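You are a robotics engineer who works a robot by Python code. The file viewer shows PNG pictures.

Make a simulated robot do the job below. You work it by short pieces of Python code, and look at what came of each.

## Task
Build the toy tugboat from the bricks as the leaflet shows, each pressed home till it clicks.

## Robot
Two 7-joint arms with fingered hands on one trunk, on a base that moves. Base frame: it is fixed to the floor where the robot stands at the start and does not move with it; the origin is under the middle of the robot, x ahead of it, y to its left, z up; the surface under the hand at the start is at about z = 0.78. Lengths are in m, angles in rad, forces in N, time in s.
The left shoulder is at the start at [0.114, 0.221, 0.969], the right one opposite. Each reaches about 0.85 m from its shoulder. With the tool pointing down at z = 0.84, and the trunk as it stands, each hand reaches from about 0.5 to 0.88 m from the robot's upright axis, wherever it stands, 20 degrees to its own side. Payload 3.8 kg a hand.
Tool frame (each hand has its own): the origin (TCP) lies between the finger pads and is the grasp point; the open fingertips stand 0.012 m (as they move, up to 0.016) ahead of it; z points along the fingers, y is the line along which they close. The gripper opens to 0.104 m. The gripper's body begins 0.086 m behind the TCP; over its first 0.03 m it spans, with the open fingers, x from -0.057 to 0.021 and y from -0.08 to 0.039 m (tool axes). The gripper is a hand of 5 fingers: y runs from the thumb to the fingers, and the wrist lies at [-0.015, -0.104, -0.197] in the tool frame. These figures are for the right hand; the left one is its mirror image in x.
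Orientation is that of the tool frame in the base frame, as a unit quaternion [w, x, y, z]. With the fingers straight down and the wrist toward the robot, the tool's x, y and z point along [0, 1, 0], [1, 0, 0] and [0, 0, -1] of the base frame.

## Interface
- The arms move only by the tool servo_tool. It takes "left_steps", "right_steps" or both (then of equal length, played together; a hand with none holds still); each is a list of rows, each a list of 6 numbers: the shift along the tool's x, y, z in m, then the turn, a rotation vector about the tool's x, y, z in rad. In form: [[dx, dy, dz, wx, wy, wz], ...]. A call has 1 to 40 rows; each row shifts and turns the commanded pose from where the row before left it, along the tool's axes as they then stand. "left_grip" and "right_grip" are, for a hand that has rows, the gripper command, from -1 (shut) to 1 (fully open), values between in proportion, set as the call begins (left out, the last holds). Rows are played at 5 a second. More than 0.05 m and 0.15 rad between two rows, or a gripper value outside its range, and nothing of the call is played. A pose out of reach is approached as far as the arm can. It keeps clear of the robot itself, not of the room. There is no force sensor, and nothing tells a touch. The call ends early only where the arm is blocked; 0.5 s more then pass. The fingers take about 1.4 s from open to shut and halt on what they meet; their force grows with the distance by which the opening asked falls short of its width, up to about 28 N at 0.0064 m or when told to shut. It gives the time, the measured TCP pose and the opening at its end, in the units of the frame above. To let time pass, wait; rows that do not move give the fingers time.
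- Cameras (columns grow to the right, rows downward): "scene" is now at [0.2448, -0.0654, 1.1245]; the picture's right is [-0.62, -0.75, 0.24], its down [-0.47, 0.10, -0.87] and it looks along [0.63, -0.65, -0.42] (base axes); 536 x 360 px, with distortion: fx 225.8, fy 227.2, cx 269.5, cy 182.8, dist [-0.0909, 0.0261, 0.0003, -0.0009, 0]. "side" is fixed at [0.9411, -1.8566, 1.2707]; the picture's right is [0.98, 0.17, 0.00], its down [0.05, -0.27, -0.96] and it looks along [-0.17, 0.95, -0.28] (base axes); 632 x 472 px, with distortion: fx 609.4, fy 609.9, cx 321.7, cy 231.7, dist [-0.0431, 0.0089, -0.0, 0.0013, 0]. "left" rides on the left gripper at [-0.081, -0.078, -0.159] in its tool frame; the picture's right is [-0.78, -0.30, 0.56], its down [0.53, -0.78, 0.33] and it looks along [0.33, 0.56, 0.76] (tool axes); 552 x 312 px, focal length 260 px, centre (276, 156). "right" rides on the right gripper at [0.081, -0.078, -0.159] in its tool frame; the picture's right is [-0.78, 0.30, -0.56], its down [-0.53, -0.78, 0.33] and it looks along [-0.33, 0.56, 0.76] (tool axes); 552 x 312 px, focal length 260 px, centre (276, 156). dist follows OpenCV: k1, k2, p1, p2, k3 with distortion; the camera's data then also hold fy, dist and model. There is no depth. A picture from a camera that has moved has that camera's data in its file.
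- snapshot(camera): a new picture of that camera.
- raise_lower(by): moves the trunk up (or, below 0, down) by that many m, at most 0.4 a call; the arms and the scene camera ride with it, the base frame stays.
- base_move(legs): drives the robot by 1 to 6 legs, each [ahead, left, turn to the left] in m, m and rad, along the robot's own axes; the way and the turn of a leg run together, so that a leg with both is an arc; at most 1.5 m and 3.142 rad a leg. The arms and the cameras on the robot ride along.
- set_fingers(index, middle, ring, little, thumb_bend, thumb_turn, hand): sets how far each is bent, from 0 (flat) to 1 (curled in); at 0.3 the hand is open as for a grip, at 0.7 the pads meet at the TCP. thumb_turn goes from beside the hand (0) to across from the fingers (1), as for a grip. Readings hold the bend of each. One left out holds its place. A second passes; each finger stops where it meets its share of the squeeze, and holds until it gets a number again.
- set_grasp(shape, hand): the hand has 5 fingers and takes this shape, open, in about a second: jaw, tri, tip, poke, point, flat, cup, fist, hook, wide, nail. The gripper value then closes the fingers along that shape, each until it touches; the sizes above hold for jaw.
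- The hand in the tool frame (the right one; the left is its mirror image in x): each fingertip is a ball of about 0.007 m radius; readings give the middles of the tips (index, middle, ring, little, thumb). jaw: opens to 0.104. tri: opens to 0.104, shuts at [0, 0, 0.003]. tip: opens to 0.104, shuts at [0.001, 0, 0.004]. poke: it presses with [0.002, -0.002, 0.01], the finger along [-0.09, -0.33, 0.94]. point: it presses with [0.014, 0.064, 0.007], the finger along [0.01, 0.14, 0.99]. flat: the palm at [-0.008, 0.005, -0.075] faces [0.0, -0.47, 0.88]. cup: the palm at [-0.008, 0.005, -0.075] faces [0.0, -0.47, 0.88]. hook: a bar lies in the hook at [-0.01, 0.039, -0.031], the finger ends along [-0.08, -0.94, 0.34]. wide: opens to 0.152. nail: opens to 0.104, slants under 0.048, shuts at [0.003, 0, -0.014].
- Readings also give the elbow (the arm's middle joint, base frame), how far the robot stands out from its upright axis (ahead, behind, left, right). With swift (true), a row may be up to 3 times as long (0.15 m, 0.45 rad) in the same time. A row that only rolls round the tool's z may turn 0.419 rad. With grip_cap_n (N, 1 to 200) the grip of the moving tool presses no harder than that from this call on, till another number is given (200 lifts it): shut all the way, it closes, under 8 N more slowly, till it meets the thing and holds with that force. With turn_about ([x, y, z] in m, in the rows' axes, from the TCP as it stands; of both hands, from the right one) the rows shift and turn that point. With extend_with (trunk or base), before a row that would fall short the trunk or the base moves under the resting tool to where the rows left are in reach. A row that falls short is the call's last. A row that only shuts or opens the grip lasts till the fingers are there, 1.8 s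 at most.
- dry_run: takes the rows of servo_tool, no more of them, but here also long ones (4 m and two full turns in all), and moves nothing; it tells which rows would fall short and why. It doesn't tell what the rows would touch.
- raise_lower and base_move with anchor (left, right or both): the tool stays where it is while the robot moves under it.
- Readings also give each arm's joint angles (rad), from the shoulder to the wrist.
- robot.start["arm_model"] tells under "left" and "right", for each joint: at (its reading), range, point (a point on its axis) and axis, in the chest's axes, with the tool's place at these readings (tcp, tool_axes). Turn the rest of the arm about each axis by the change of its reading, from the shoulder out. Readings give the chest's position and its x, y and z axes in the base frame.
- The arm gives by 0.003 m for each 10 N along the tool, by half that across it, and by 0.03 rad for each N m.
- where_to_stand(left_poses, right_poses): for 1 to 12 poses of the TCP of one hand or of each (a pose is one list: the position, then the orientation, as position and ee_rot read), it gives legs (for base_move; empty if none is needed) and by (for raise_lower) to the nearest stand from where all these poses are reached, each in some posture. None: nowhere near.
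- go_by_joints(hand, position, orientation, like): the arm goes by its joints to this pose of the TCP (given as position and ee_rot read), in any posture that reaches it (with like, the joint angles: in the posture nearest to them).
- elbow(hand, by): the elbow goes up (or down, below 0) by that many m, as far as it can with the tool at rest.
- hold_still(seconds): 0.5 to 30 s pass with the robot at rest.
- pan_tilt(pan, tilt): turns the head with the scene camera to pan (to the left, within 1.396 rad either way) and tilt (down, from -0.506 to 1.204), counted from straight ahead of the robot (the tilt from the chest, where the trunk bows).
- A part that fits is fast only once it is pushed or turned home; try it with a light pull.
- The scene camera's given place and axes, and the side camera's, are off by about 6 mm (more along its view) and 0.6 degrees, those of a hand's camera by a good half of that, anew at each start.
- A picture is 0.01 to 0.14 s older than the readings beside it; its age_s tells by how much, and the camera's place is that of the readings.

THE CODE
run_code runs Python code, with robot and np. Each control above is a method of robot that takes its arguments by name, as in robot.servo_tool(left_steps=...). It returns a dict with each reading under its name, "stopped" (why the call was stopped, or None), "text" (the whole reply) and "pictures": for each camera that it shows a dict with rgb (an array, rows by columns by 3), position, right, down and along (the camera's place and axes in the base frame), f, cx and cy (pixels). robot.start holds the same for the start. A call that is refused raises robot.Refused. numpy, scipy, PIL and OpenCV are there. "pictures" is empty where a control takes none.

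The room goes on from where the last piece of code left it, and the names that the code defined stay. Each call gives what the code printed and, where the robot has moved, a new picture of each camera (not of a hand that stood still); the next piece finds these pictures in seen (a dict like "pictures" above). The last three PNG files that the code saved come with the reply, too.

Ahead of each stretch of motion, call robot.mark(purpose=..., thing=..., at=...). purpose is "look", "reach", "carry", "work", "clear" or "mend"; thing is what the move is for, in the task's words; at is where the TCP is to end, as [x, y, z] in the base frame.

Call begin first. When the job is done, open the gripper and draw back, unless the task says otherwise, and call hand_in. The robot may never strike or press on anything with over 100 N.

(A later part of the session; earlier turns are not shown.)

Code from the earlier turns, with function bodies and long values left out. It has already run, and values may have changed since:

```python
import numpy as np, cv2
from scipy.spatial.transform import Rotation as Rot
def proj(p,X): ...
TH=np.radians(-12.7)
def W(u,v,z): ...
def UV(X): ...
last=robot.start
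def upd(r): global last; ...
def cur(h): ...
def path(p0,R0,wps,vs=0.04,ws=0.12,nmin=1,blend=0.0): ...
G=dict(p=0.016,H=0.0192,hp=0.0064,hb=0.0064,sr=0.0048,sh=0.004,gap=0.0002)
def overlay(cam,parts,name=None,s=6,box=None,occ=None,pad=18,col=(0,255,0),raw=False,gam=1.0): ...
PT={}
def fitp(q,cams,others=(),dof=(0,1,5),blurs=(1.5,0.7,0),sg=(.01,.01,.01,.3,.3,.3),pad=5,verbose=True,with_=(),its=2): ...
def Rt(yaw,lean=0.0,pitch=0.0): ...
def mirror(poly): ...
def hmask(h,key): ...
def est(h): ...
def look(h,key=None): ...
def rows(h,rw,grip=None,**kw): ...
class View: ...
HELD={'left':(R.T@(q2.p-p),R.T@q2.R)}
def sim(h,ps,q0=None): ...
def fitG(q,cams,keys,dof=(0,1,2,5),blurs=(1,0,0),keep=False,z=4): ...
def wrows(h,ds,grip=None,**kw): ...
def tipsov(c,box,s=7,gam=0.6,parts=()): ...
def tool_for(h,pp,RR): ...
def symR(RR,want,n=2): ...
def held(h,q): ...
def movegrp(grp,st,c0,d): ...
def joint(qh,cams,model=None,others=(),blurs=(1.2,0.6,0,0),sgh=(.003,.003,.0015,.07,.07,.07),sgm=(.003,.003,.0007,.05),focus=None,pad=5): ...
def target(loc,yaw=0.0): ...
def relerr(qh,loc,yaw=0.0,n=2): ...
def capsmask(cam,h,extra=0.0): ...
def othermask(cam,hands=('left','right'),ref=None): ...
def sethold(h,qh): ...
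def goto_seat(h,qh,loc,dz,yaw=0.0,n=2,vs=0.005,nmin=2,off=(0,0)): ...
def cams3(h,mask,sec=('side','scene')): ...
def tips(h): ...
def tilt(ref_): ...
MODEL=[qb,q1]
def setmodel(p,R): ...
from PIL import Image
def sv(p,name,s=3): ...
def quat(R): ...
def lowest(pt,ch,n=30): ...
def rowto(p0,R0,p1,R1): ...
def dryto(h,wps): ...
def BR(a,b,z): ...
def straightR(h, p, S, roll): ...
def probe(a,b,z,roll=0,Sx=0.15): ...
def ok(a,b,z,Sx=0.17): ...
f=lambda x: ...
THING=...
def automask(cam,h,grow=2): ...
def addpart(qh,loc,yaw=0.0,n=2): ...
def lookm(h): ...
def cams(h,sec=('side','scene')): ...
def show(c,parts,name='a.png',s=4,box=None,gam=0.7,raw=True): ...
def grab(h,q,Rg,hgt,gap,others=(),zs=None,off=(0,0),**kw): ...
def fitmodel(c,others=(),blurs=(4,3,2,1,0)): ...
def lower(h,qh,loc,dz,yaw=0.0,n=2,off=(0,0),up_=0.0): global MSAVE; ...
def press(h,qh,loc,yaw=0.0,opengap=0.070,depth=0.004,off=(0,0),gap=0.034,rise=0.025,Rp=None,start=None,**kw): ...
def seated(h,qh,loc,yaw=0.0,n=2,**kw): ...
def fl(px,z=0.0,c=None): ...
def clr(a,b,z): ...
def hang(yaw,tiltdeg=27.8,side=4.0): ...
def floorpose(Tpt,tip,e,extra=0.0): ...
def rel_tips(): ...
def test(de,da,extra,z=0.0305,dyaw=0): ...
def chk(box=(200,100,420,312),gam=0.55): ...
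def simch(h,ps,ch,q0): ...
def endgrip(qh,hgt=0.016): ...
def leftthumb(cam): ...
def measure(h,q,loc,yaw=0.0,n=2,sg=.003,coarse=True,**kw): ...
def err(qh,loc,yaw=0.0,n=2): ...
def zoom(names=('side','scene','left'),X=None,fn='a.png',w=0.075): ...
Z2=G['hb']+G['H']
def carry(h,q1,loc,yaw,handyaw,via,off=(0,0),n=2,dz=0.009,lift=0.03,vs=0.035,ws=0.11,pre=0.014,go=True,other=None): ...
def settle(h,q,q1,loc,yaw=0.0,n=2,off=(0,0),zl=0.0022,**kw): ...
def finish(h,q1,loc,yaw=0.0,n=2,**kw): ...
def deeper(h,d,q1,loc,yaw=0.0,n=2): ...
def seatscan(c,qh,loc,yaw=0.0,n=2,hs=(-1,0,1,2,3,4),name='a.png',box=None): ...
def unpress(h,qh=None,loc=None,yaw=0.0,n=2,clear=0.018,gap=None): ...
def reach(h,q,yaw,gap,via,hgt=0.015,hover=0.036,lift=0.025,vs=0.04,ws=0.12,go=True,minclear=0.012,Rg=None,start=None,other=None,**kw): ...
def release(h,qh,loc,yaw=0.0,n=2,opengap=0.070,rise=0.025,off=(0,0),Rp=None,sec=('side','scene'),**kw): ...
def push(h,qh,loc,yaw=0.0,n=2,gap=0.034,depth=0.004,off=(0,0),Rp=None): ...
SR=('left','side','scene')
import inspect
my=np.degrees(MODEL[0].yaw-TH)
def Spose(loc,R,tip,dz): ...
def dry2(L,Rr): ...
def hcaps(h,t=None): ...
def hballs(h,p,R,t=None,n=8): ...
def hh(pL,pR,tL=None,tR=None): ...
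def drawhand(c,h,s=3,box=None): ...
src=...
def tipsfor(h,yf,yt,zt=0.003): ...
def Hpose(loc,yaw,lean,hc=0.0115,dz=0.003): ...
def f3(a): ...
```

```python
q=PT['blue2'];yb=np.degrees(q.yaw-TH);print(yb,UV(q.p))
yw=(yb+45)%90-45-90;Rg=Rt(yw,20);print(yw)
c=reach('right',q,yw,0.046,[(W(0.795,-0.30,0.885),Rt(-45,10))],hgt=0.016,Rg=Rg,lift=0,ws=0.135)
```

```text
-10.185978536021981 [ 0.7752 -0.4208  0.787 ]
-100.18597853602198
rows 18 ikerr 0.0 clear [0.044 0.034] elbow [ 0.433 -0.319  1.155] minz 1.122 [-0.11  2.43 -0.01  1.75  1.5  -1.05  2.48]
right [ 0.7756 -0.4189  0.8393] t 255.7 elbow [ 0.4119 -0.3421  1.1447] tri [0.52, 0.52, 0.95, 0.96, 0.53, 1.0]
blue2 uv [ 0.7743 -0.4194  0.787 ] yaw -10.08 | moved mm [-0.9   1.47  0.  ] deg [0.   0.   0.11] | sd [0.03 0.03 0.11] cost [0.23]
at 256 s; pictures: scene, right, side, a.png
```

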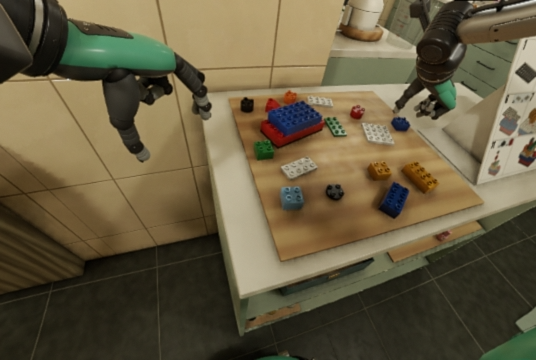

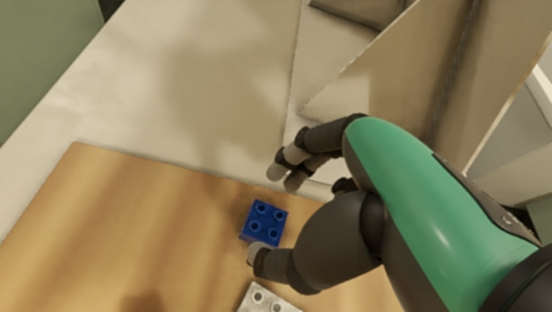

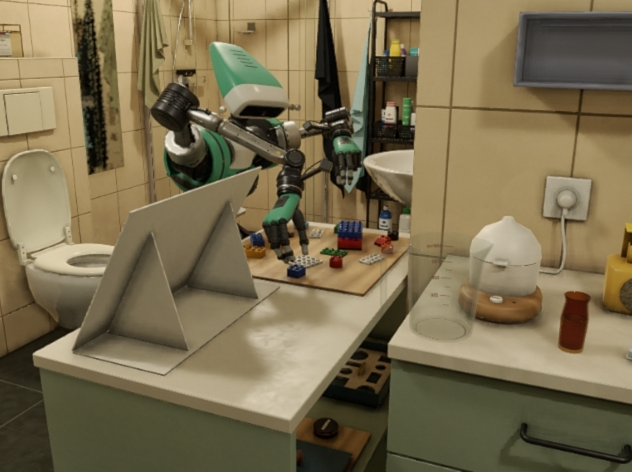

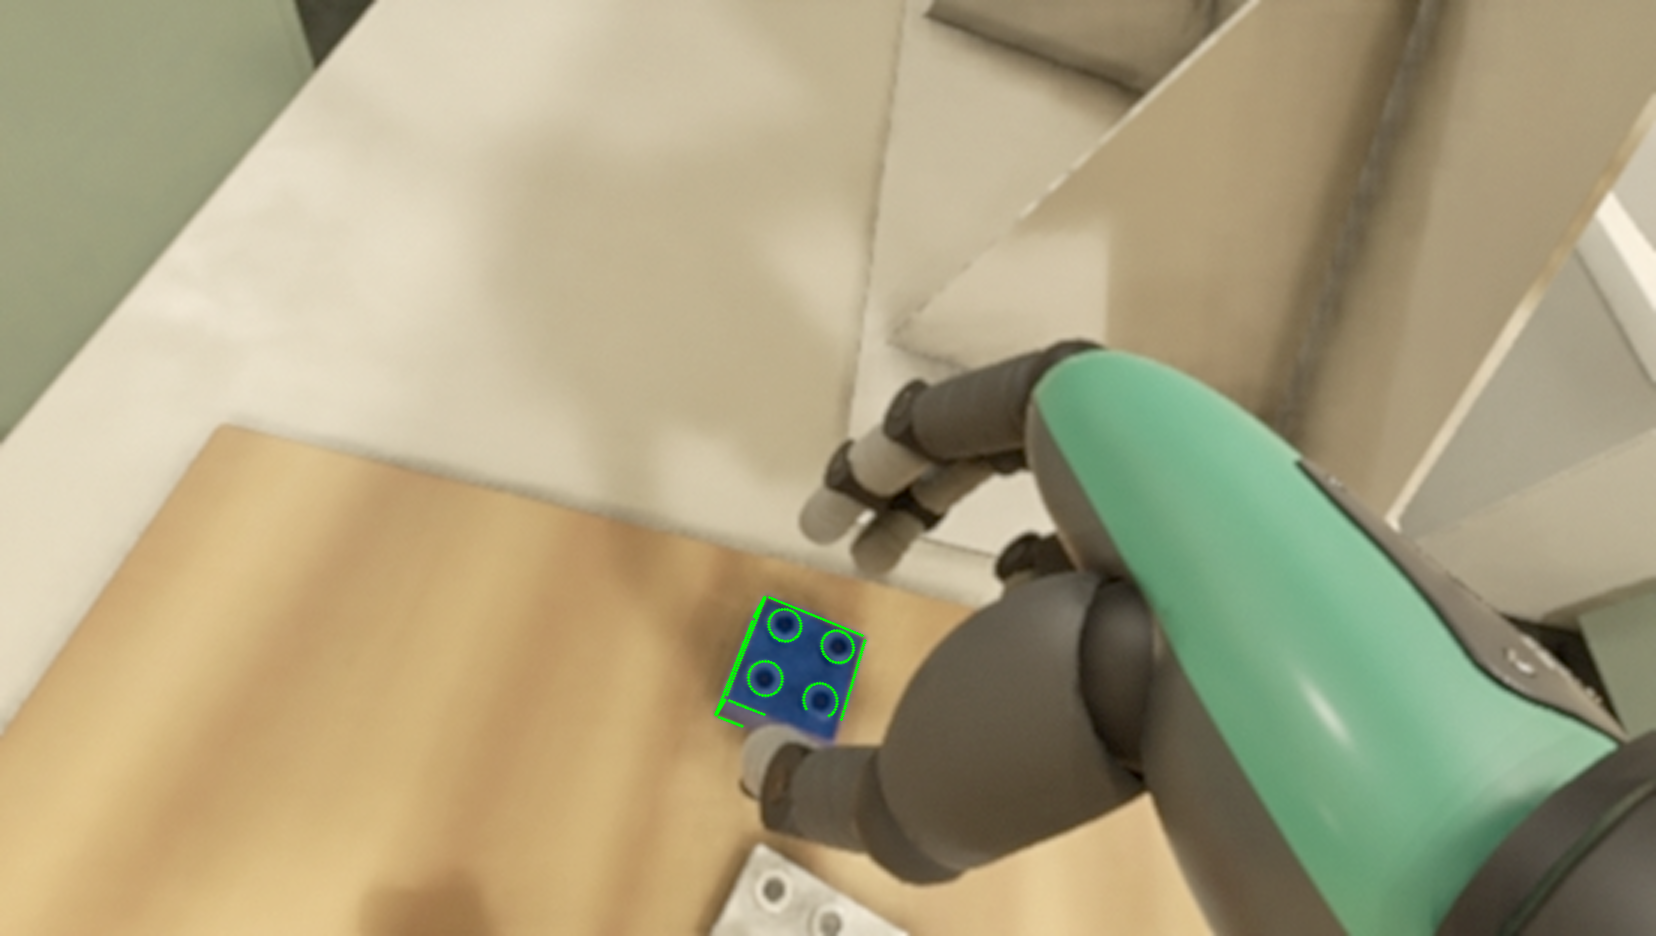

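```python
q1,c=grab('right',q,Rg,0.0163,0.022,off=(-0.0018,0));show(c,[q1])
```

```text
right at [ 0.7718 -0.4207  0.8034] err mm [-0.9 -1.7  0.7] deg [-0.52  0.01 -0.05] gap 0.045 t 257.0
blue2 uv [ 0.7749 -0.4196  0.787 ] yaw -10.44 | moved mm [ 0.57 -0.23  0.  ] deg [ 0.    0.   -0.36] | sd [0.02 0.02 0.09] cost [0.18]
in tool [-3.3 -1.9 15.2] elbow [ 0.4211 -0.3452  1.1343]
right at [ 0.7717 -0.4191  0.8049] gap 0.029 t 257.9
[[7.3, 21.5, 4.6], [-8.2, 21.3, 3.7], [0.5, -20.9, 2.6]]
blue2 uv [ 0.7757 -0.4196  0.787 ] yaw -8.63 | moved mm [0.79 0.04 0.  ] deg [-0.43  0.11  1.81] | sd [0.07 0.1  0.23 0.19 0.11] cost [0.12]
held [-3.5 -1.1 15.3]
at 258 s; pictures: scene, right, side, a.png
```

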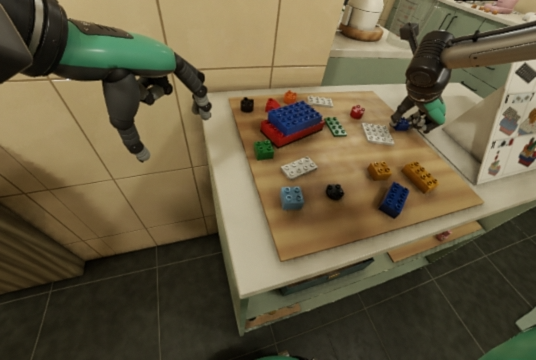

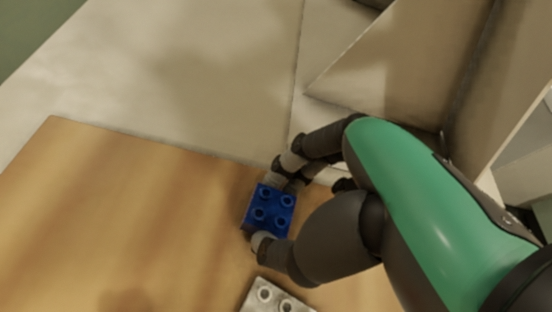

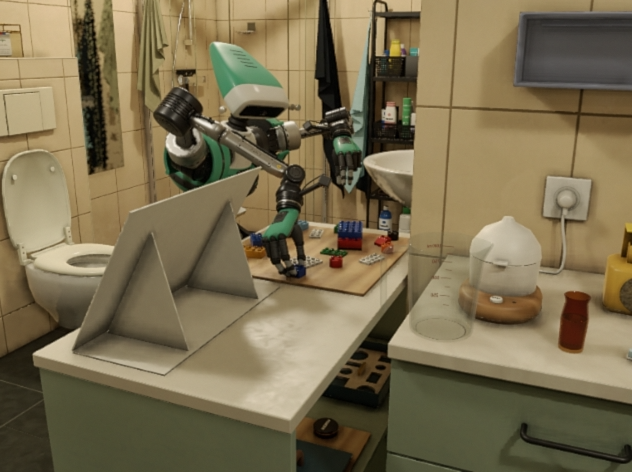

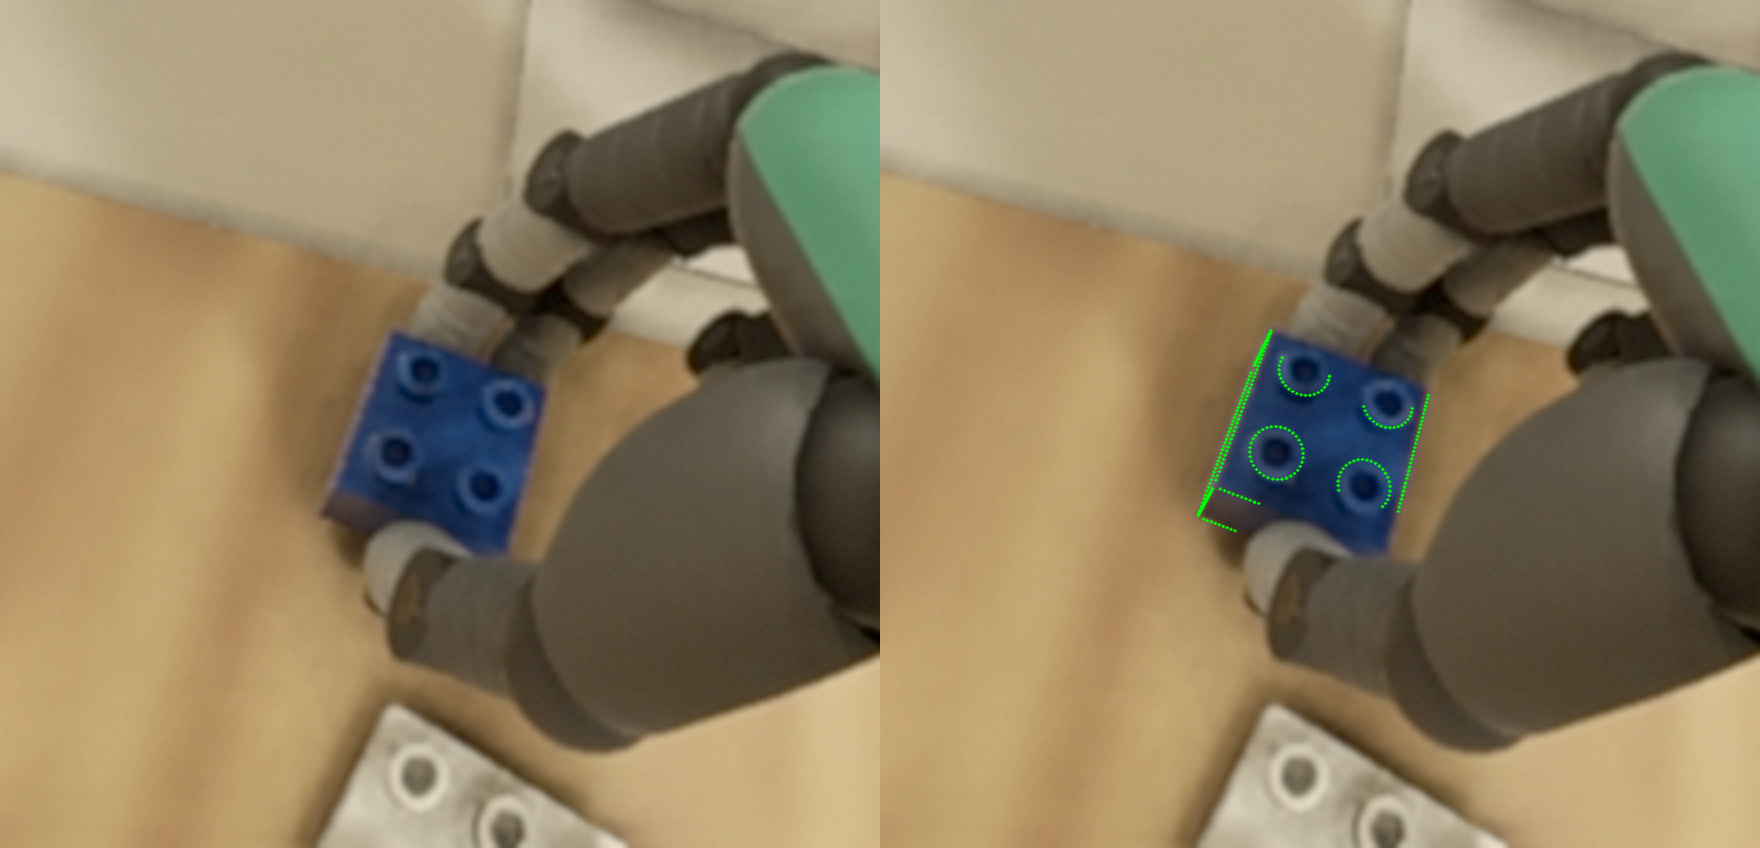

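```python
r=robot.snapshot(camera='right');print([k for k in r if k!='pictures']);print(r['text'][:1500])
```

```text
['stopped', 'text', 'taken']
taken
at 258 s; pictures: none, as the robot has not moved
```

```python
LOC=(-0.064,0,Z2);YAW=0.0;my=np.degrees(MODEL[0].yaw-TH)
tp,TR=target(LOC);TR=symR(TR,Rt(my-90)@HELD['right'][1],4);Hp=tool_for('right',tp+[0,0,0.003],TR)
tS=np.array(last['left_fingertips']);tS[1]=[0.008,-0.007,-0.055];res=[]
for psi in (30,45,60,75,90):
  for ls in (-5,0,5,10,15):
    for ph in (0,5,10,15):
        R=Rt(my-180+psi,-ls,-ph);Sp=Spose((-0.056,0,Z2),R,tS[0],G['H']+0.003+0.0105)
        cl=hh(Sp,Hp,tS,None);T_=(Sp[0]+tS@R.T-MODEL[0].p)@MODEL[0].R
        mcp=UV(R@(np.array([-0.010,0.028,-0.082])-tS[0]))
        if cl[0]>2: res.append((round(float(np.hypot(*mcp[:2]))*1e3),float(cl[0]),psi,ls,ph,cl[1:],np.round(T_[4]*1e3).tolist()))
res.sort()
for r_ in res[:14]: print(r_)
```

```text
(18, 8.5, 30, 0, 0, (0, 17), [29.0, 39.0, 59.0])
(18, 8.5, 45, 0, 0, (0, 17), [16.0, 59.0, 59.0])
(18, 8.5, 60, 0, 0, (0, 17), [-2.0, 76.0, 59.0])
(19, 6.4, 75, 5, 0, (22, 21), [-23.0, 88.0, 59.0])
(19, 8.5, 30, 5, 0, (0, 17), [29.0, 39.0, 59.0])
(19, 8.5, 45, 5, 0, (0, 17), [16.0, 59.0, 59.0])
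(19, 8.5, 60, 5, 0, (0, 17), [-2.0, 76.0, 59.0])
(20, 4.9, 30, -5, 0, (2, 19), [29.0, 39.0, 60.0])
(20, 5.3, 60, -5, 0, (3, 19), [-2.0, 76.0, 60.0])
(20, 6.1, 45, -5, 0, (2, 19), [16.0, 59.0, 60.0])
(23, 5.6, 60, 10, 0, (21, 21), [-2.0, 76.0, 58.0])
(23, 5.9, 75, 10, 0, (22, 21), [-23.0, 88.0, 58.0])
(23, 8.5, 30, 10, 0, (0, 17), [29.0, 39.0, 58.0])
(23, 8.5, 45, 10, 0, (0, 17), [16.0, 59.0, 58.0])
at 258 s; pictures: none, as the robot has not moved
```

```python
def hhall(pL,pR,tL=None,tR=None,k=5):
    A,ra,ia=hballs('left',*pL,tL);B,rb,ib=hballs('right',*pR,tR)
    D=np.linalg.norm(A[:,None]-B[None],axis=2)-ra[:,None]-rb[None];o=[]
    for i in range(ia.max()+1):
        for j in range(ib.max()+1): o.append((round(float(D[ia==i][:,ib==j].min())*1e3,1),i,j))
    o.sort();return o[:k],[x for x in o if x[1]>=20 or x[2]>=20][:2]
for psi in (0,15,25,35,45):
    R=Rt(my-180+psi,0,-3);Sp=Spose((-0.056,0,Z2),R,tS[0],G['H']+0.003+0.0105)
    s_,qq=sim('left',path(*cur('left'),[Sp]));print(psi,hhall(Sp,Hp,tS),qq.round(2),s_[-1].round(3))
```

```text
0 ([(4.2, 2, 19), (5.7, 1, 19), (8.5, 0, 17), (10.2, 2, 18), (10.7, 0, 16)], [(67.3, 3, 20), (69.4, 2, 20)]) [ 2.01 -0.19 -1.45  0.81  1.73 -1.02 -0.28] [0.    0.333 0.302 0.592 0.23  0.998]
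15 ([(6.4, 2, 19), (7.9, 1, 19), (8.5, 0, 17), (10.7, 0, 16), (12.4, 2, 18)], [(63.4, 3, 20), (63.7, 21, 21)]) [ 2.06 -0.13 -1.54  1.03  1.52 -0.96  0.22] [0.    0.329 0.305 0.596 0.247 1.01 ]
25 ([(7.9, 2, 19), (8.5, 0, 17), (9.4, 1, 19), (10.7, 0, 16), (12.9, 0, 0)], [(49.8, 21, 21), (57.3, 22, 21)]) [ 2.09 -0.14 -1.58  1.1   1.39 -0.99  0.53] [0.    0.313 0.308 0.594 0.245 1.019]
35 ([(8.5, 0, 17), (9.5, 2, 19), (10.7, 0, 16), (10.9, 1, 19), (12.9, 0, 0)], [(38.2, 21, 21), (44.2, 22, 21)]) [ 2.12 -0.17 -1.6   1.12  1.29 -1.06  0.79] [0.    0.288 0.297 0.59  0.234 1.026]
45 ([(8.5, 0, 17), (10.4, 2, 19), (10.7, 0, 16), (12.4, 1, 19), (12.9, 0, 0)], [(30.5, 21, 21), (33.8, 22, 21)]) [ 2.15 -0.24 -1.62  1.1   1.22 -1.15  1.  ] [0.    0.262 0.268 0.583 0.216 1.03 ]
at 258 s; pictures: none, as the robot has not moved
```

```python
RS=Rt(my-180+36,0,-3)
Sp=Spose((-0.056,0,Z2),RS,tS[0],G['H']+0.003+0.0105);bx=MODEL[0].R[:,0]
Spre=(Sp[0]+0.055*bx+[0,0,0.02],RS)
lp=path(*cur('left'),[Spre],vs=0.014)
ps=carry('right',q1,LOC,YAW,my-90,[(W(0.805,-0.31,0.875),Rt(-40,20))],off=(-0.0022,0),n=4,dz=0.011,ws=0.125,go=False,other=('left',lp))
print(len(lp),[hh(lp[min(i,len(lp)-1)],ps[i],tS)[0] for i in range(0,len(ps),2)],hh(lp[-1],ps[-1],tS))
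robot.mark(purpose='reach',thing=THING['blue2'],at=[float(x) for x in Sp[0]])
r=upd(robot.set_fingers(hand='left',middle=0.95));print(np.round(np.array(last['left_fingertips'])*1e3,1).tolist(),tips('right'),last['right_finger_gap'])
```

```text
rows 22 ikerr 0.0001 clear [0.046 0.031] elbow [ 0.429 -0.378  1.065] minz 1.065 [-0.42  2.05  0.67  1.58  2.31 -0.77 -0.08]
17 [np.float64(300.3), np.float64(292.4), np.float64(279.0), np.float64(240.8), np.float64(197.2), np.float64(163.1), np.float64(135.9), np.float64(98.6), np.float64(62.9), np.float64(52.1), np.float64(54.0)] (np.float64(54.4), 0, 0)
[[-9.6, 45.9, 3.9], [10.5, -5.7, -15.1], [24.5, -7.0, -54.8], [35.7, -8.0, -61.9], [-0.5, -47.2, 2.8]] [[9.4, 18.4, 3.8], [-8.0, 18.7, 4.2], [-0.3, -16.8, 1.8]] 0.0232
at 259 s; pictures: scene, right, side
```

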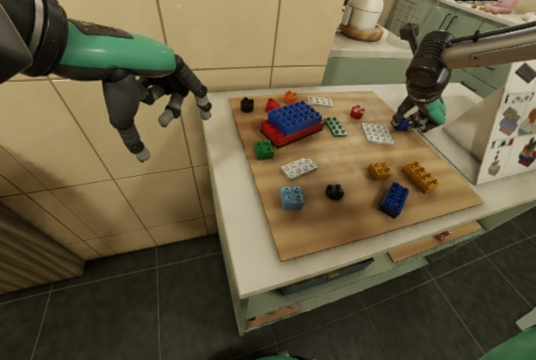

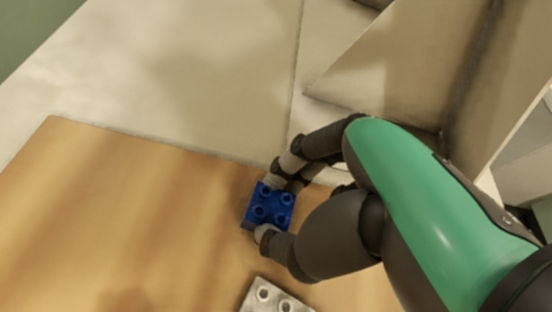

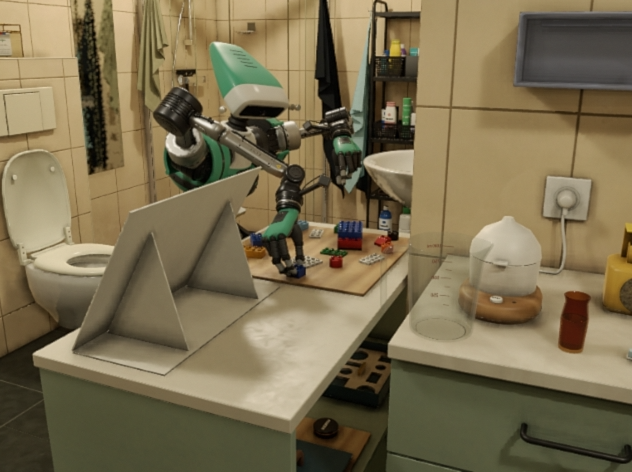

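```python
print(last['left_bend']);c=lookm('right');fitp(q1,c,dof=range(6),sg=(.003,.003,.0007,.1,.1,.1),blurs=(1.5,0.7,0));sethold('right',q1);print(np.round(HELD['right'][0]*1e3,1))
carry('right',q1,LOC,YAW,my-90,[(W(0.805,-0.31,0.875),Rt(-40,20))],off=(-0.0022,0),n=4,dz=0.011,ws=0.125,other=('left',lp))
print(np.round(np.array(last['left_fingertips'])*1e3,1).tolist())
q1,cc=measure('right',q,LOC,YAW,4,sec=SR);show(cc[0],MODEL+[q1]);zoom(names=('side','scene','left'),X=q1.p,fn='b.png',w=0.06)
```

```text
[0.4, 0.78, 0.95, 0.96, 0.41, 0.99]
blue2 uv [ 0.7762 -0.4209  0.7871] yaw -7.98 | moved mm [ 0.49 -1.37  0.1 ] deg [ 0.36 -0.67  0.65] | sd [0.09 0.09 0.24 0.19 0.19 0.16] cost [0.15]
[-2.7  0.  15.2]
rows 22 ikerr 0.0001 clear [0.046 0.031] elbow [ 0.425 -0.38   1.065] minz 1.065 [-0.4   2.04  0.66  1.6   2.28 -0.75 -0.06]
right [ 0.8208 -0.2018  0.8385] t 264.2 [[9.4, 18.4, 3.8], [-9.1, 19.4, 3.4], [0.3, -17.6, 2.7]] elbow [ 0.4264 -0.3806  1.0617]
[[-9.6, 45.9, 3.9], [8.5, -12.1, -49.6], [24.5, -7.0, -54.8], [35.7, -8.0, -61.9], [-0.5, -47.2, 2.8]]
model [ 0.8002 -0.1377  0.7886] 108.52 moved [-0.29 -0.9   1.55] -0.06 | held moved [ 1.77  0.7  -0.3 ] [ 0.87 -6.22  1.18] sd [0.14 0.05 0.13] [0.34 0.48 0.22] cams [ 9.2  2.4 -0.3 -0.7 -2.5  5. ] [0.38, 0.5, 0.5, 0.34]
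blue2 vs seat (model axes) mm [-1.34 -1.74  8.88] deg [-5.96  0.96  1.04]
held [-2.7  3.  15.4]
at 264 s; pictures: scene, right, left, side, a.png, b.png
```

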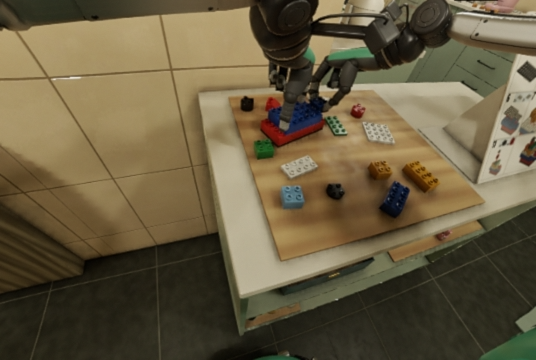

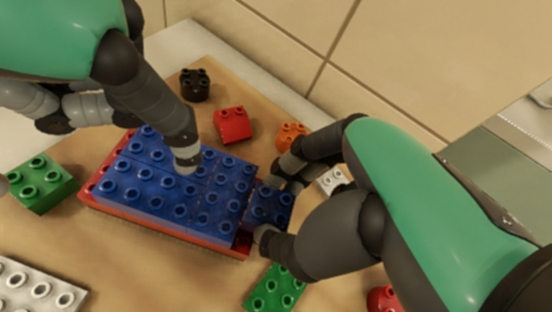

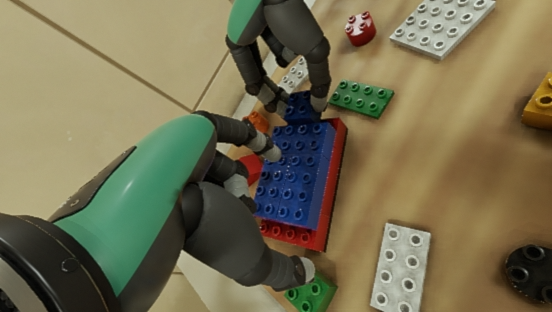

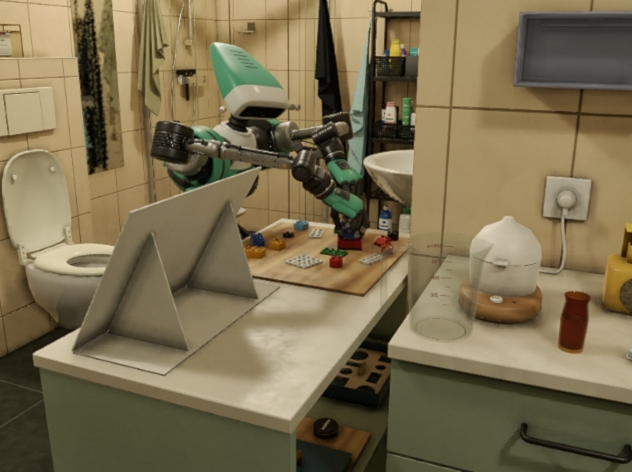

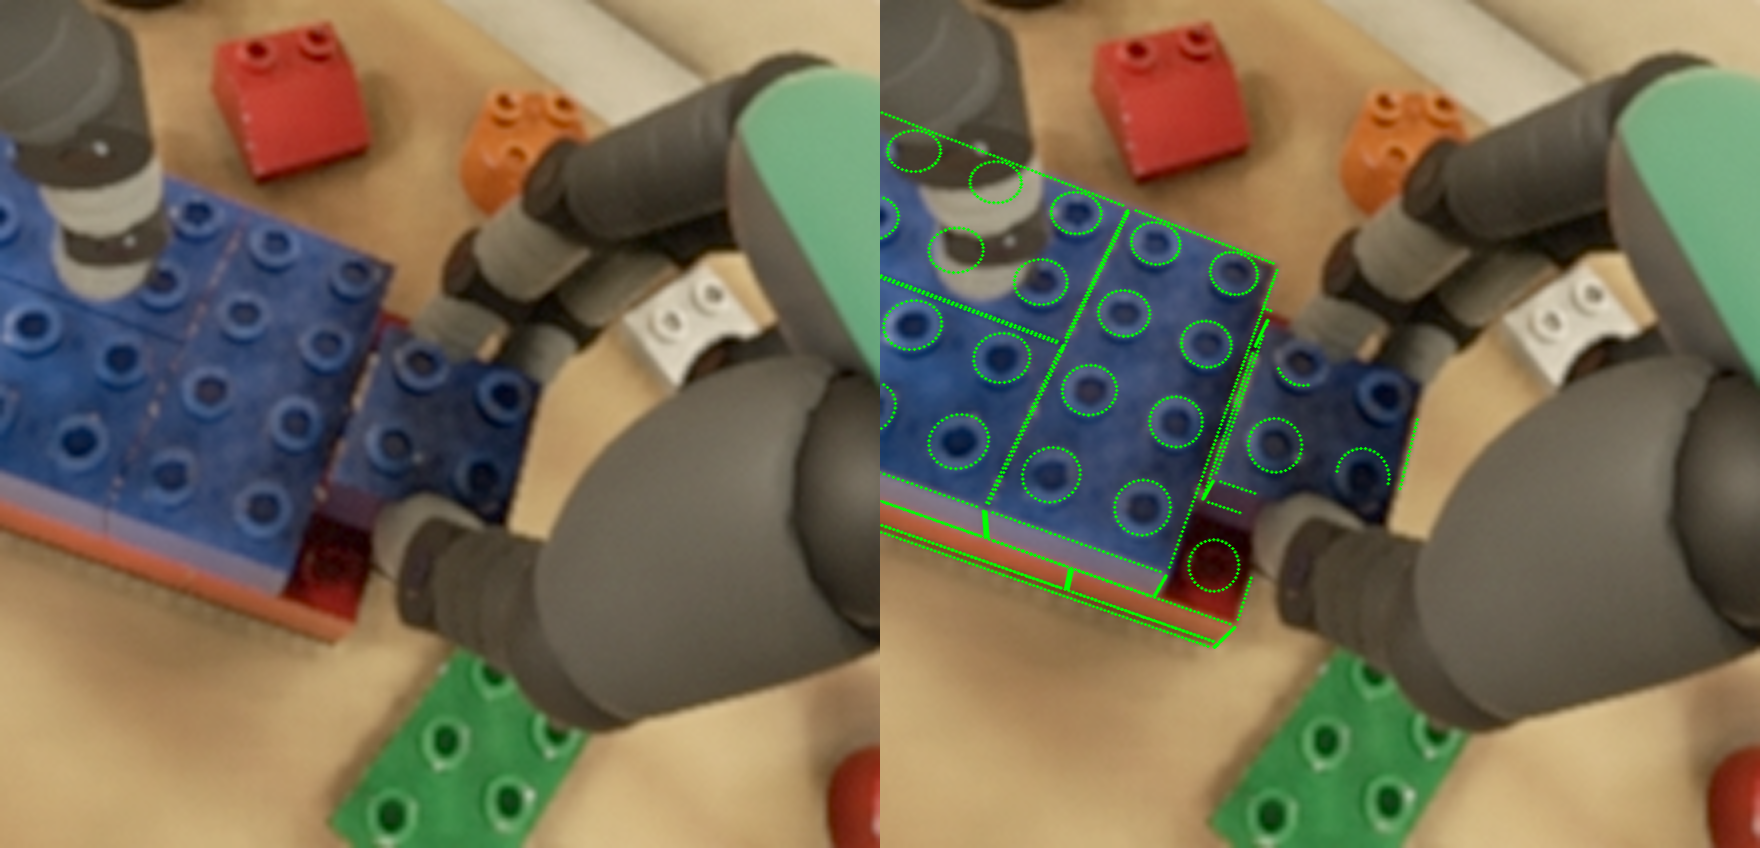

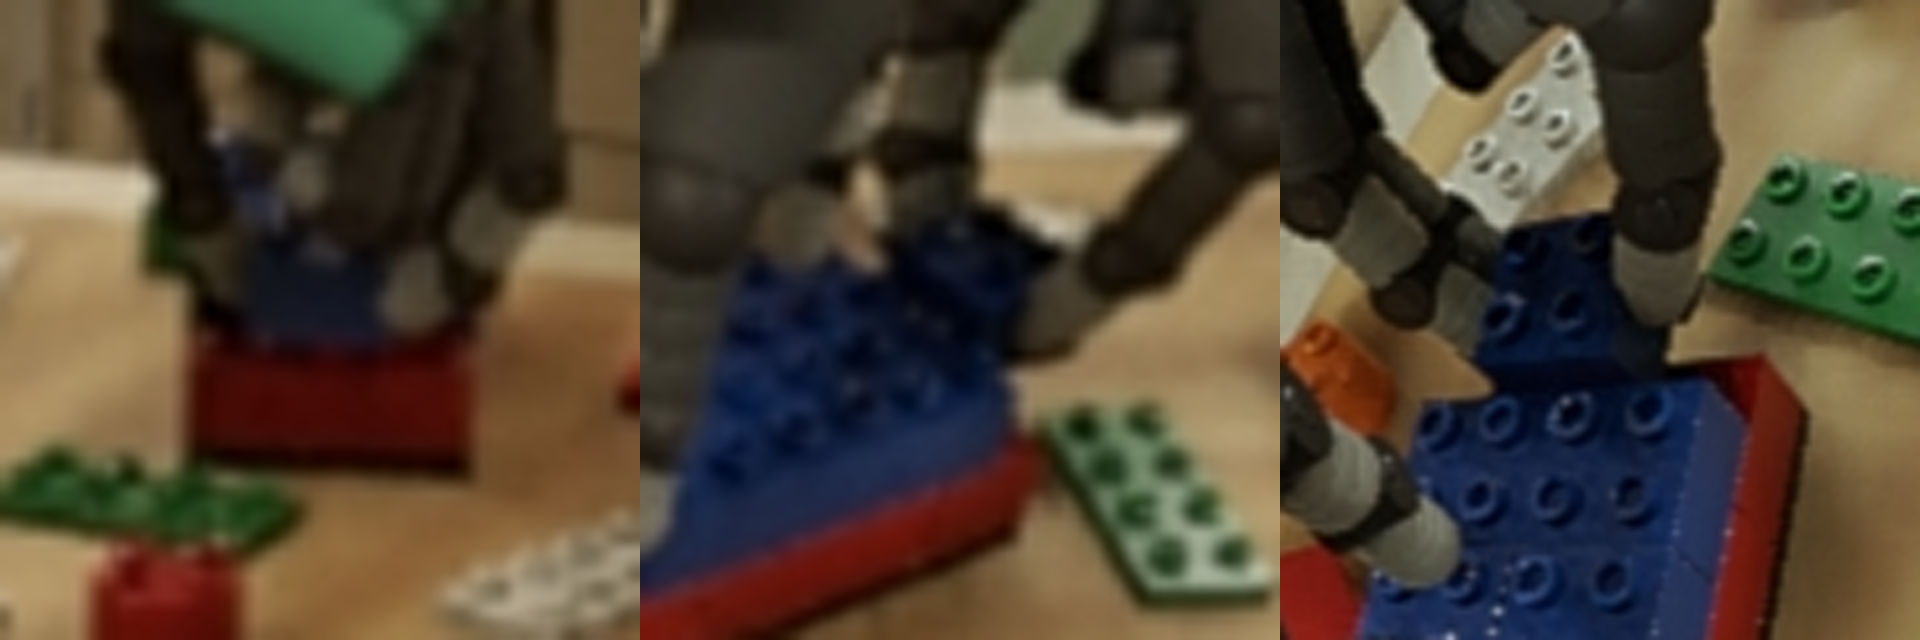

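```python
def capmask(c,h,maxd=None,grow=1.5):
    m=np.zeros(c['raw'].shape[:2],np.uint8);P_,r_,_=hballs(h,*est(h),n=12);d=(P_-c['position'])@c['along']
    for X,r,dd in zip(P_,r_,d):
        if dd>0.06 and (maxd is None or dd<maxd):
            uv=proj(c,X)[0]
            if np.abs(uv).max()<3000: cv2.circle(m,(int(uv[0]*8),int(uv[1]*8)),int(8*(r/dd*c['f']+grow)),1,-1,cv2.LINE_8,3)
    return m.astype(bool)
def cams(h,sec=('side','scene')):
    cc=cams3(h,None,sec);oh='left' if h=='right' else 'right'
    cc[0]['mask']=automask(cc[0],h)|capmask(cc[0],oh)
    for c in cc[1:]:
        m=c.get('mask');m=np.zeros(c['raw'].shape[:2],bool) if m is None else m
        if c['h']==oh: m=automask(c,oh)|capmask(c,h,grow=1)
        else: m=m|capmask(c,oh,grow=0.5)
        c['mask']=m
    return cc
for k in range(2):
    q1,cc=measure('right',q,LOC,YAW,4,coarse=False,sec=('left','scene'))
show(cc[0],MODEL+[q1]);show(cc[1],MODEL+[q1],'b.png',s=6,box=(240,60,380,200))
```

```text
model [ 0.8002 -0.1377  0.7886] 108.52 moved [0.01 0.02 0.  ] -0.0 | held moved [0.46 0.19 0.06] [ 0.79 -1.32  0.19] sd [0.12 0.05 0.14] [0.37 0.41 0.22] cams [ 9.1  2.1 -2.5  5. ] [0.28, 0.5, 0.33]
blue2 vs seat (model axes) mm [-1.26 -2.48  8.96] deg [-7.46  0.64  1.2 ]
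held [-2.6  3.7 15.4]
model [ 0.8002 -0.1377  0.7886] 108.53 moved [-0.01 -0.01  0.02] 0.0 | held moved [ 0.   -0.03 -0.06] [-0.14 -0.43  0.02] sd [0.11 0.05 0.13] [0.36 0.38 0.22] cams [ 9.2  2.2 -2.5  5. ] [0.36, 0.47, 0.34]
blue2 vs seat (model axes) mm [-1.32 -2.54  8.89] deg [-7.82  0.9   1.23]
held [-2.7  3.8 15.4]
at 264 s; pictures: a.png, b.png
```

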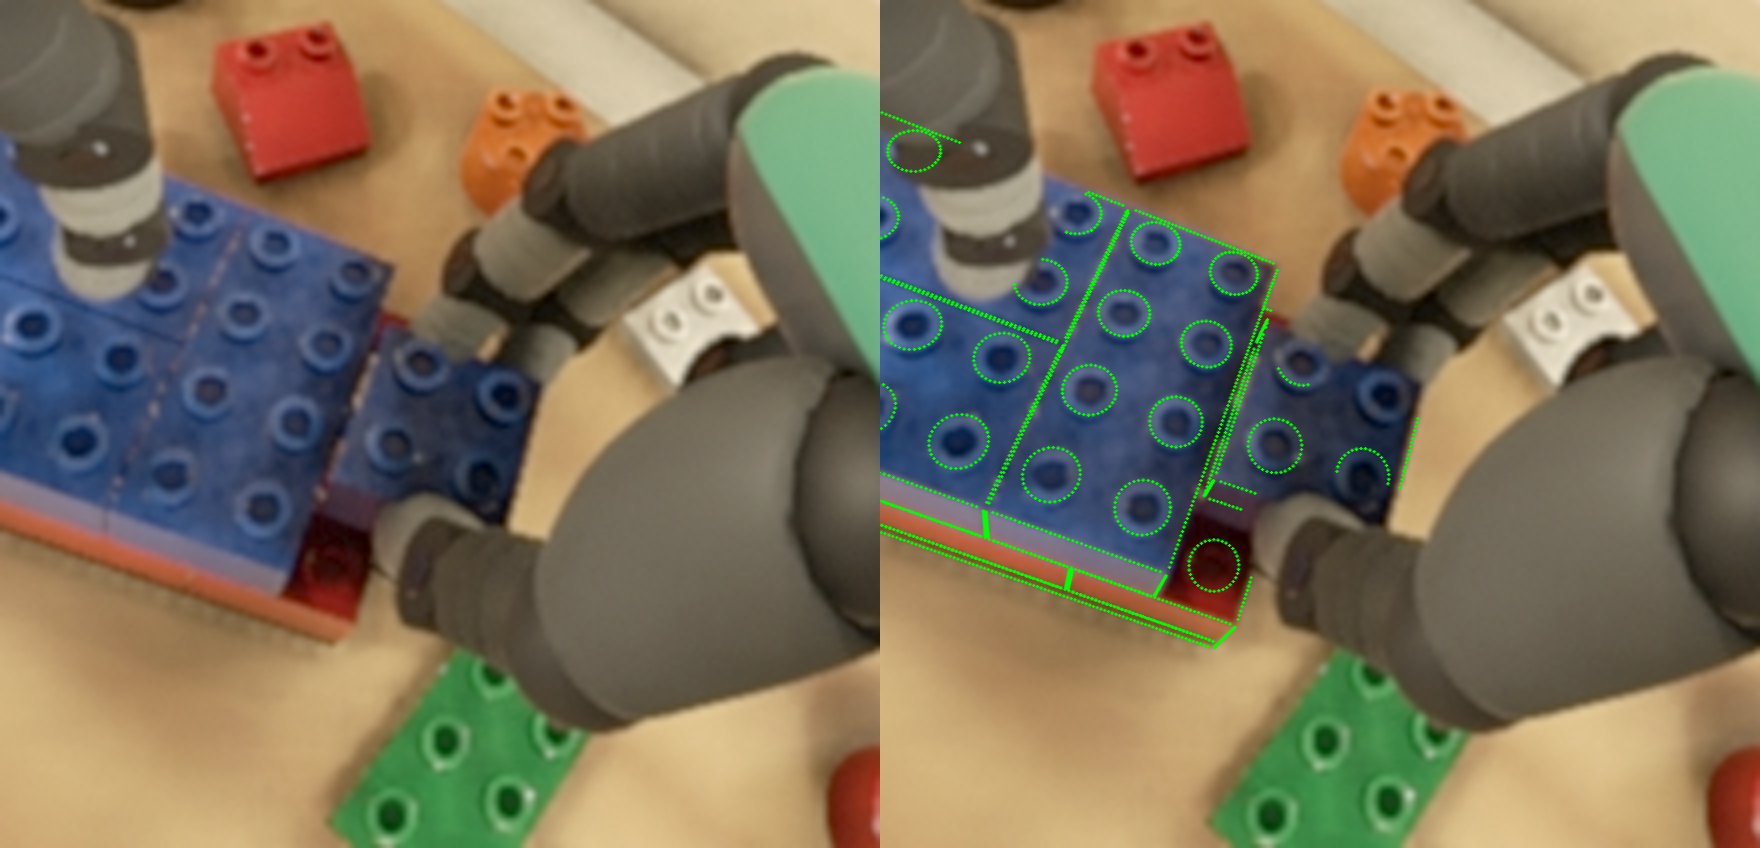

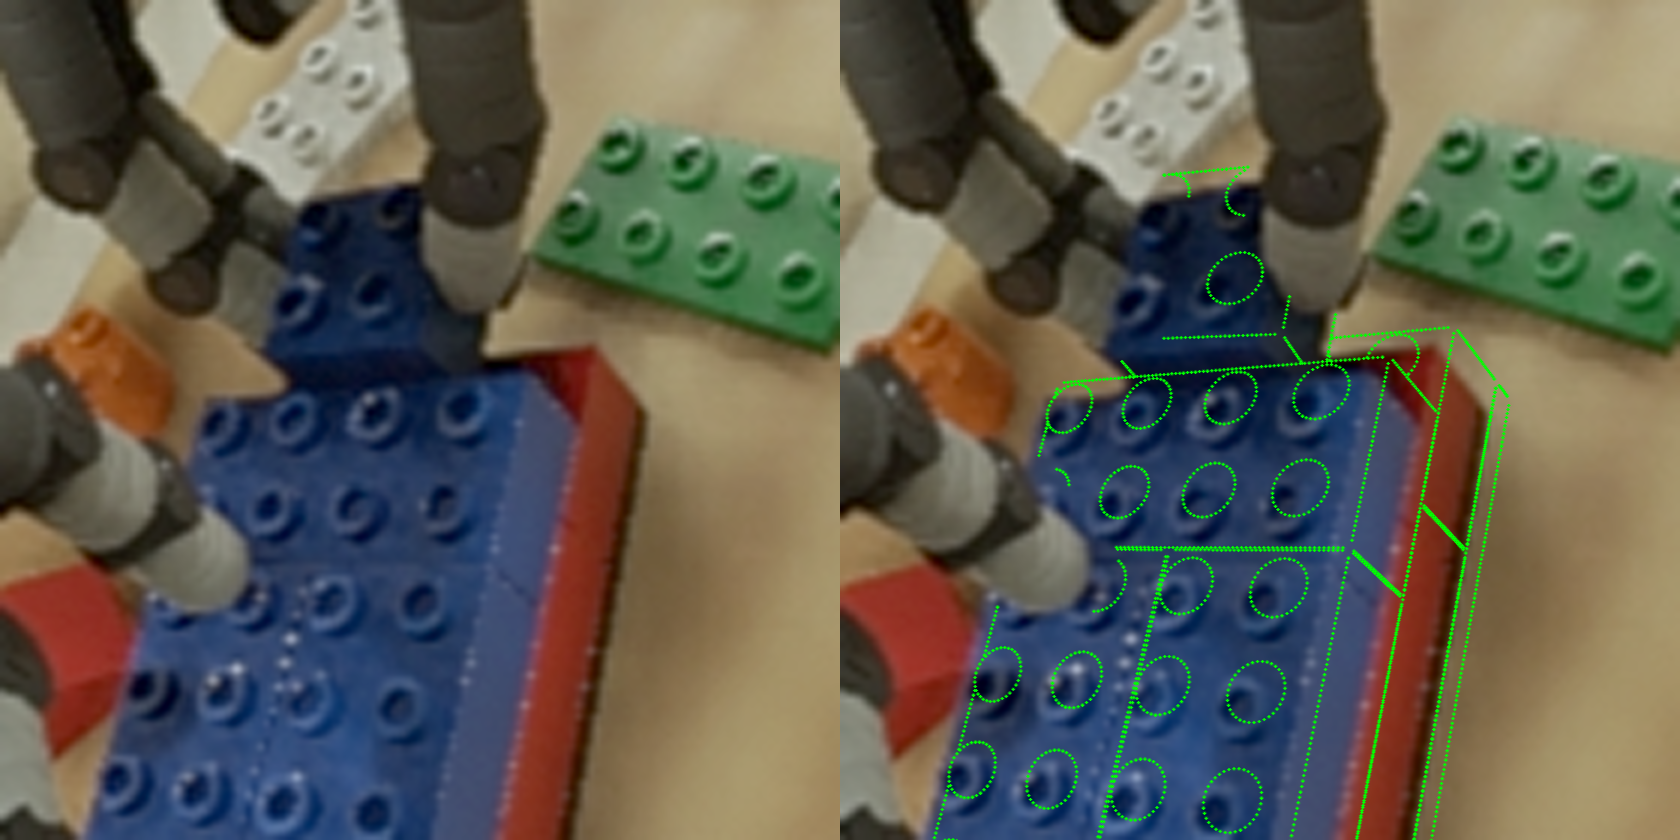

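```python
XF={}
def align(c,others=()):
    """camera c moved so that it sees the model where MODEL says; XF[h] maps MODEL's frame into that hand's frame"""
    p0,R0=MODEL[0].p.copy(),MODEL[0].R.copy();os=[o.copy() for o in others];best=None
    for d in ([0,0,0],W(0.003,0,0),W(-0.003,0,0),W(0,0.003,0),W(0,-0.003,0)):
        setmodel(p0+d,R0);vs=fitp(MODEL[0],c,others=os,with_=MODEL[1:],blurs=(3,2,1.2,0.5),its=3,verbose=False)
        if best is None or vs[0].cost<best[0]-0.02: best=(vs[0].cost,MODEL[0].p.copy(),MODEL[0].R.copy())
    setmodel(*best[1:]);vs=fitp(MODEL[0],c,others=os,with_=MODEL[1:],dof=range(6),sg=(.004,.004,.002,.008,.008,.02),blurs=(0.8,0,0),verbose=False)
    p1,R1=MODEL[0].p.copy(),MODEL[0].R.copy();setmodel(p0,R0);Rd=R1@R0.T;XF[c['h']]=(p0,p1,Rd)
    print('align',c['h'],np.round(UV(p1-p0)*1e3,1),np.round(np.degrees(UV(Rot.from_matrix(Rd).as_rotvec())),2),round(float(vs[0].cost),2))
    c2=dict(c);c2['position']=p0+Rd.T@(np.array(c['position'])-p1)
    for k in ('right','down','along'): c2[k]=Rd.T@np.array(c[k])
    return c2
def xf(h,X):
    p0,p1,Rd=XF[h];return p1+Rd@(X-p0)
def measure2(h,q,loc,yaw=0.0,n=2,coarse=True,sec=()):
    oh='left' if h=='right' else 'right';cc=cams(h,sec=(oh,)+tuple(sec));q1=held(h,q)
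    if coarse: fitp(MODEL[0],cc[0],[q1],with_=MODEL[1:],blurs=(3.5,2.2,1),verbose=False)
    joint(q1,cc[:1],sgh=(.002,.002,.002,.05,.05,.05));cc[1]=align(cc[1],[q1])
    joint(q1,cc,sgh=(.003,.003,.003,.07,.07,.07));relerr(q1,loc,yaw,n);sethold(h,q1);print('held',np.round(HELD[h][0]*1e3,1));return q1,cc
def show2(cc,parts,name='a.png',X=None,w=0.055):
    X=parts[-1].p+[0,0,0.012] if X is None else X;ims=[]
    for c in cc:
        uv=proj(c,X)[0];d=(X-c['position'])@c['along'];r_=int(w/d*c['f']);Hh,Ww=c['raw'].shape[:2]
        x0=int(np.clip(uv[0]-r_,0,Ww-2*r_));y0=int(np.clip(uv[1]-r_,0,max(0,Hh-2*r_)));s=max(2,int(round(520/(2*r_))))
        im=overlay(dict(c,rgb=c['raw']),parts,None,s,(x0,y0,x0+2*r_,min(Hh,y0+2*r_)),raw=True,gam=0.6)
        hw=im.shape[1]//2;ims.append(np.vstack([cv2.resize(im[:,:hw],(560,560),interpolation=cv2.INTER_CUBIC),cv2.resize(im[:,hw:],(560,560),interpolation=cv2.INTER_CUBIC)]))
    Image.fromarray(np.hstack(ims)).save(name)
q1,cc=measure2('right',q,LOC,YAW,4,coarse=False);show2(cc,MODEL+[q1],w=0.04)
```

```text
model [ 0.8002 -0.1377  0.7885] 108.53 moved [ 0.01  0.02 -0.04] 0.0 | held moved [-2.06 -0.61  0.54] [-2.31  5.54 -1.2 ] sd [0.26 0.06 0.42] [0.38 0.83 0.22] cams [] [0.3]
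align left [ 2.8  3.1 -1.3] [ 0.21 -0.06 -0.01] 0.37
model [ 0.8002 -0.1377  0.7885] 108.53 moved [-0.   -0.01  0.01] 0.0 | held moved [-0.5  -0.11  0.03] [-0.1   1.73 -0.47] sd [0.11 0.05 0.15] [0.3  0.37 0.2 ] cams [0.1 0. ] [0.3, 0.35]
blue2 vs seat (model axes) mm [-1.22  1.42  9.4 ] deg [-0.15  0.9  -0.35]
held [-2.6 -0.2 15. ]
at 264 s; pictures: a.png
```

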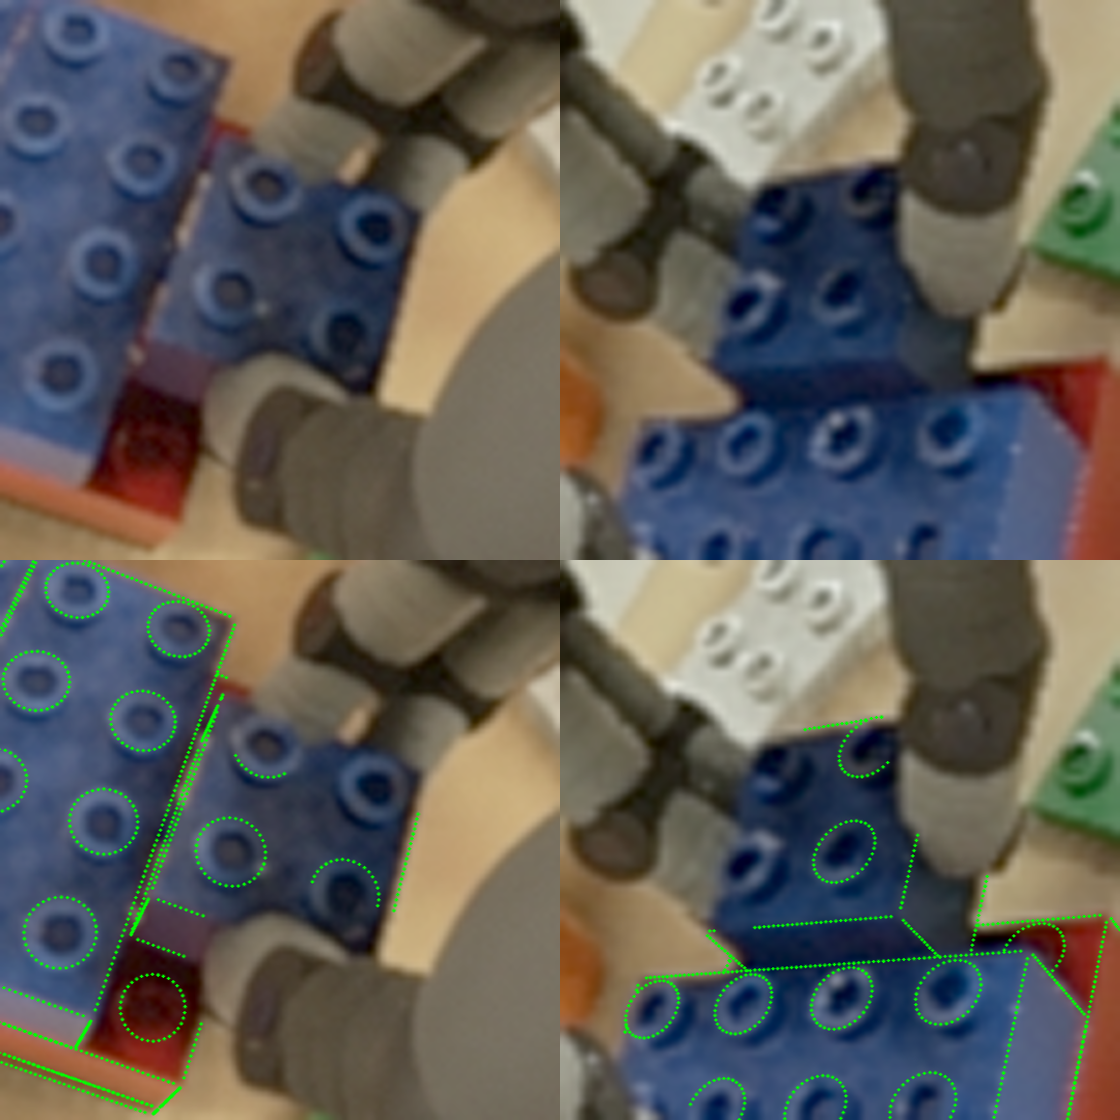

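```python
lower('right',q1,LOC,0.0024,YAW,4,off=(-0.0002,0));print(tips('right'))
q1,cc=measure2('right',q,LOC,YAW,4,coarse=False);show2(cc,MODEL+[q1],w=0.04)
```

```text
right at [ 0.8219 -0.2013  0.8325] err mm [ 0.3 -0.1  1.1] deg [ 0.01 -0.27 -0.35] gap 0.0235 t 265.6
[[8.4, 18.8, 3.8], [-9.1, 19.4, 3.4], [0.1, -17.1, 2.2]]
model [ 0.8    -0.1371  0.7884] 108.21 moved [-0.22  0.57 -0.13] -0.32 | held moved [-0.51  0.07  1.21] [1.19 1.22 0.03] sd [0.37 0.11 0.59] [0.48 0.85 0.27] cams [] [0.31]
align left [ 2.9  2.5 -1.2] [ 0.23 -0.07 -0.07] 0.32
model [ 0.7999 -0.1371  0.7885] 108.21 moved [-0.01 -0.02  0.04] -0.0 | held moved [ 0.69 -0.01 -0.96] [ 0.11 -0.99  0.15] sd [0.15 0.07 0.15] [0.37 0.44 0.23] cams [ 0.1 -0. ] [0.31, 0.31]
blue2 vs seat (model axes) mm [ 0.09 -0.27  3.73] deg [-0.13 -1.03  0.17]
held [-2.3  0.  14.8]
at 266 s; pictures: scene, right, side, a.png
```

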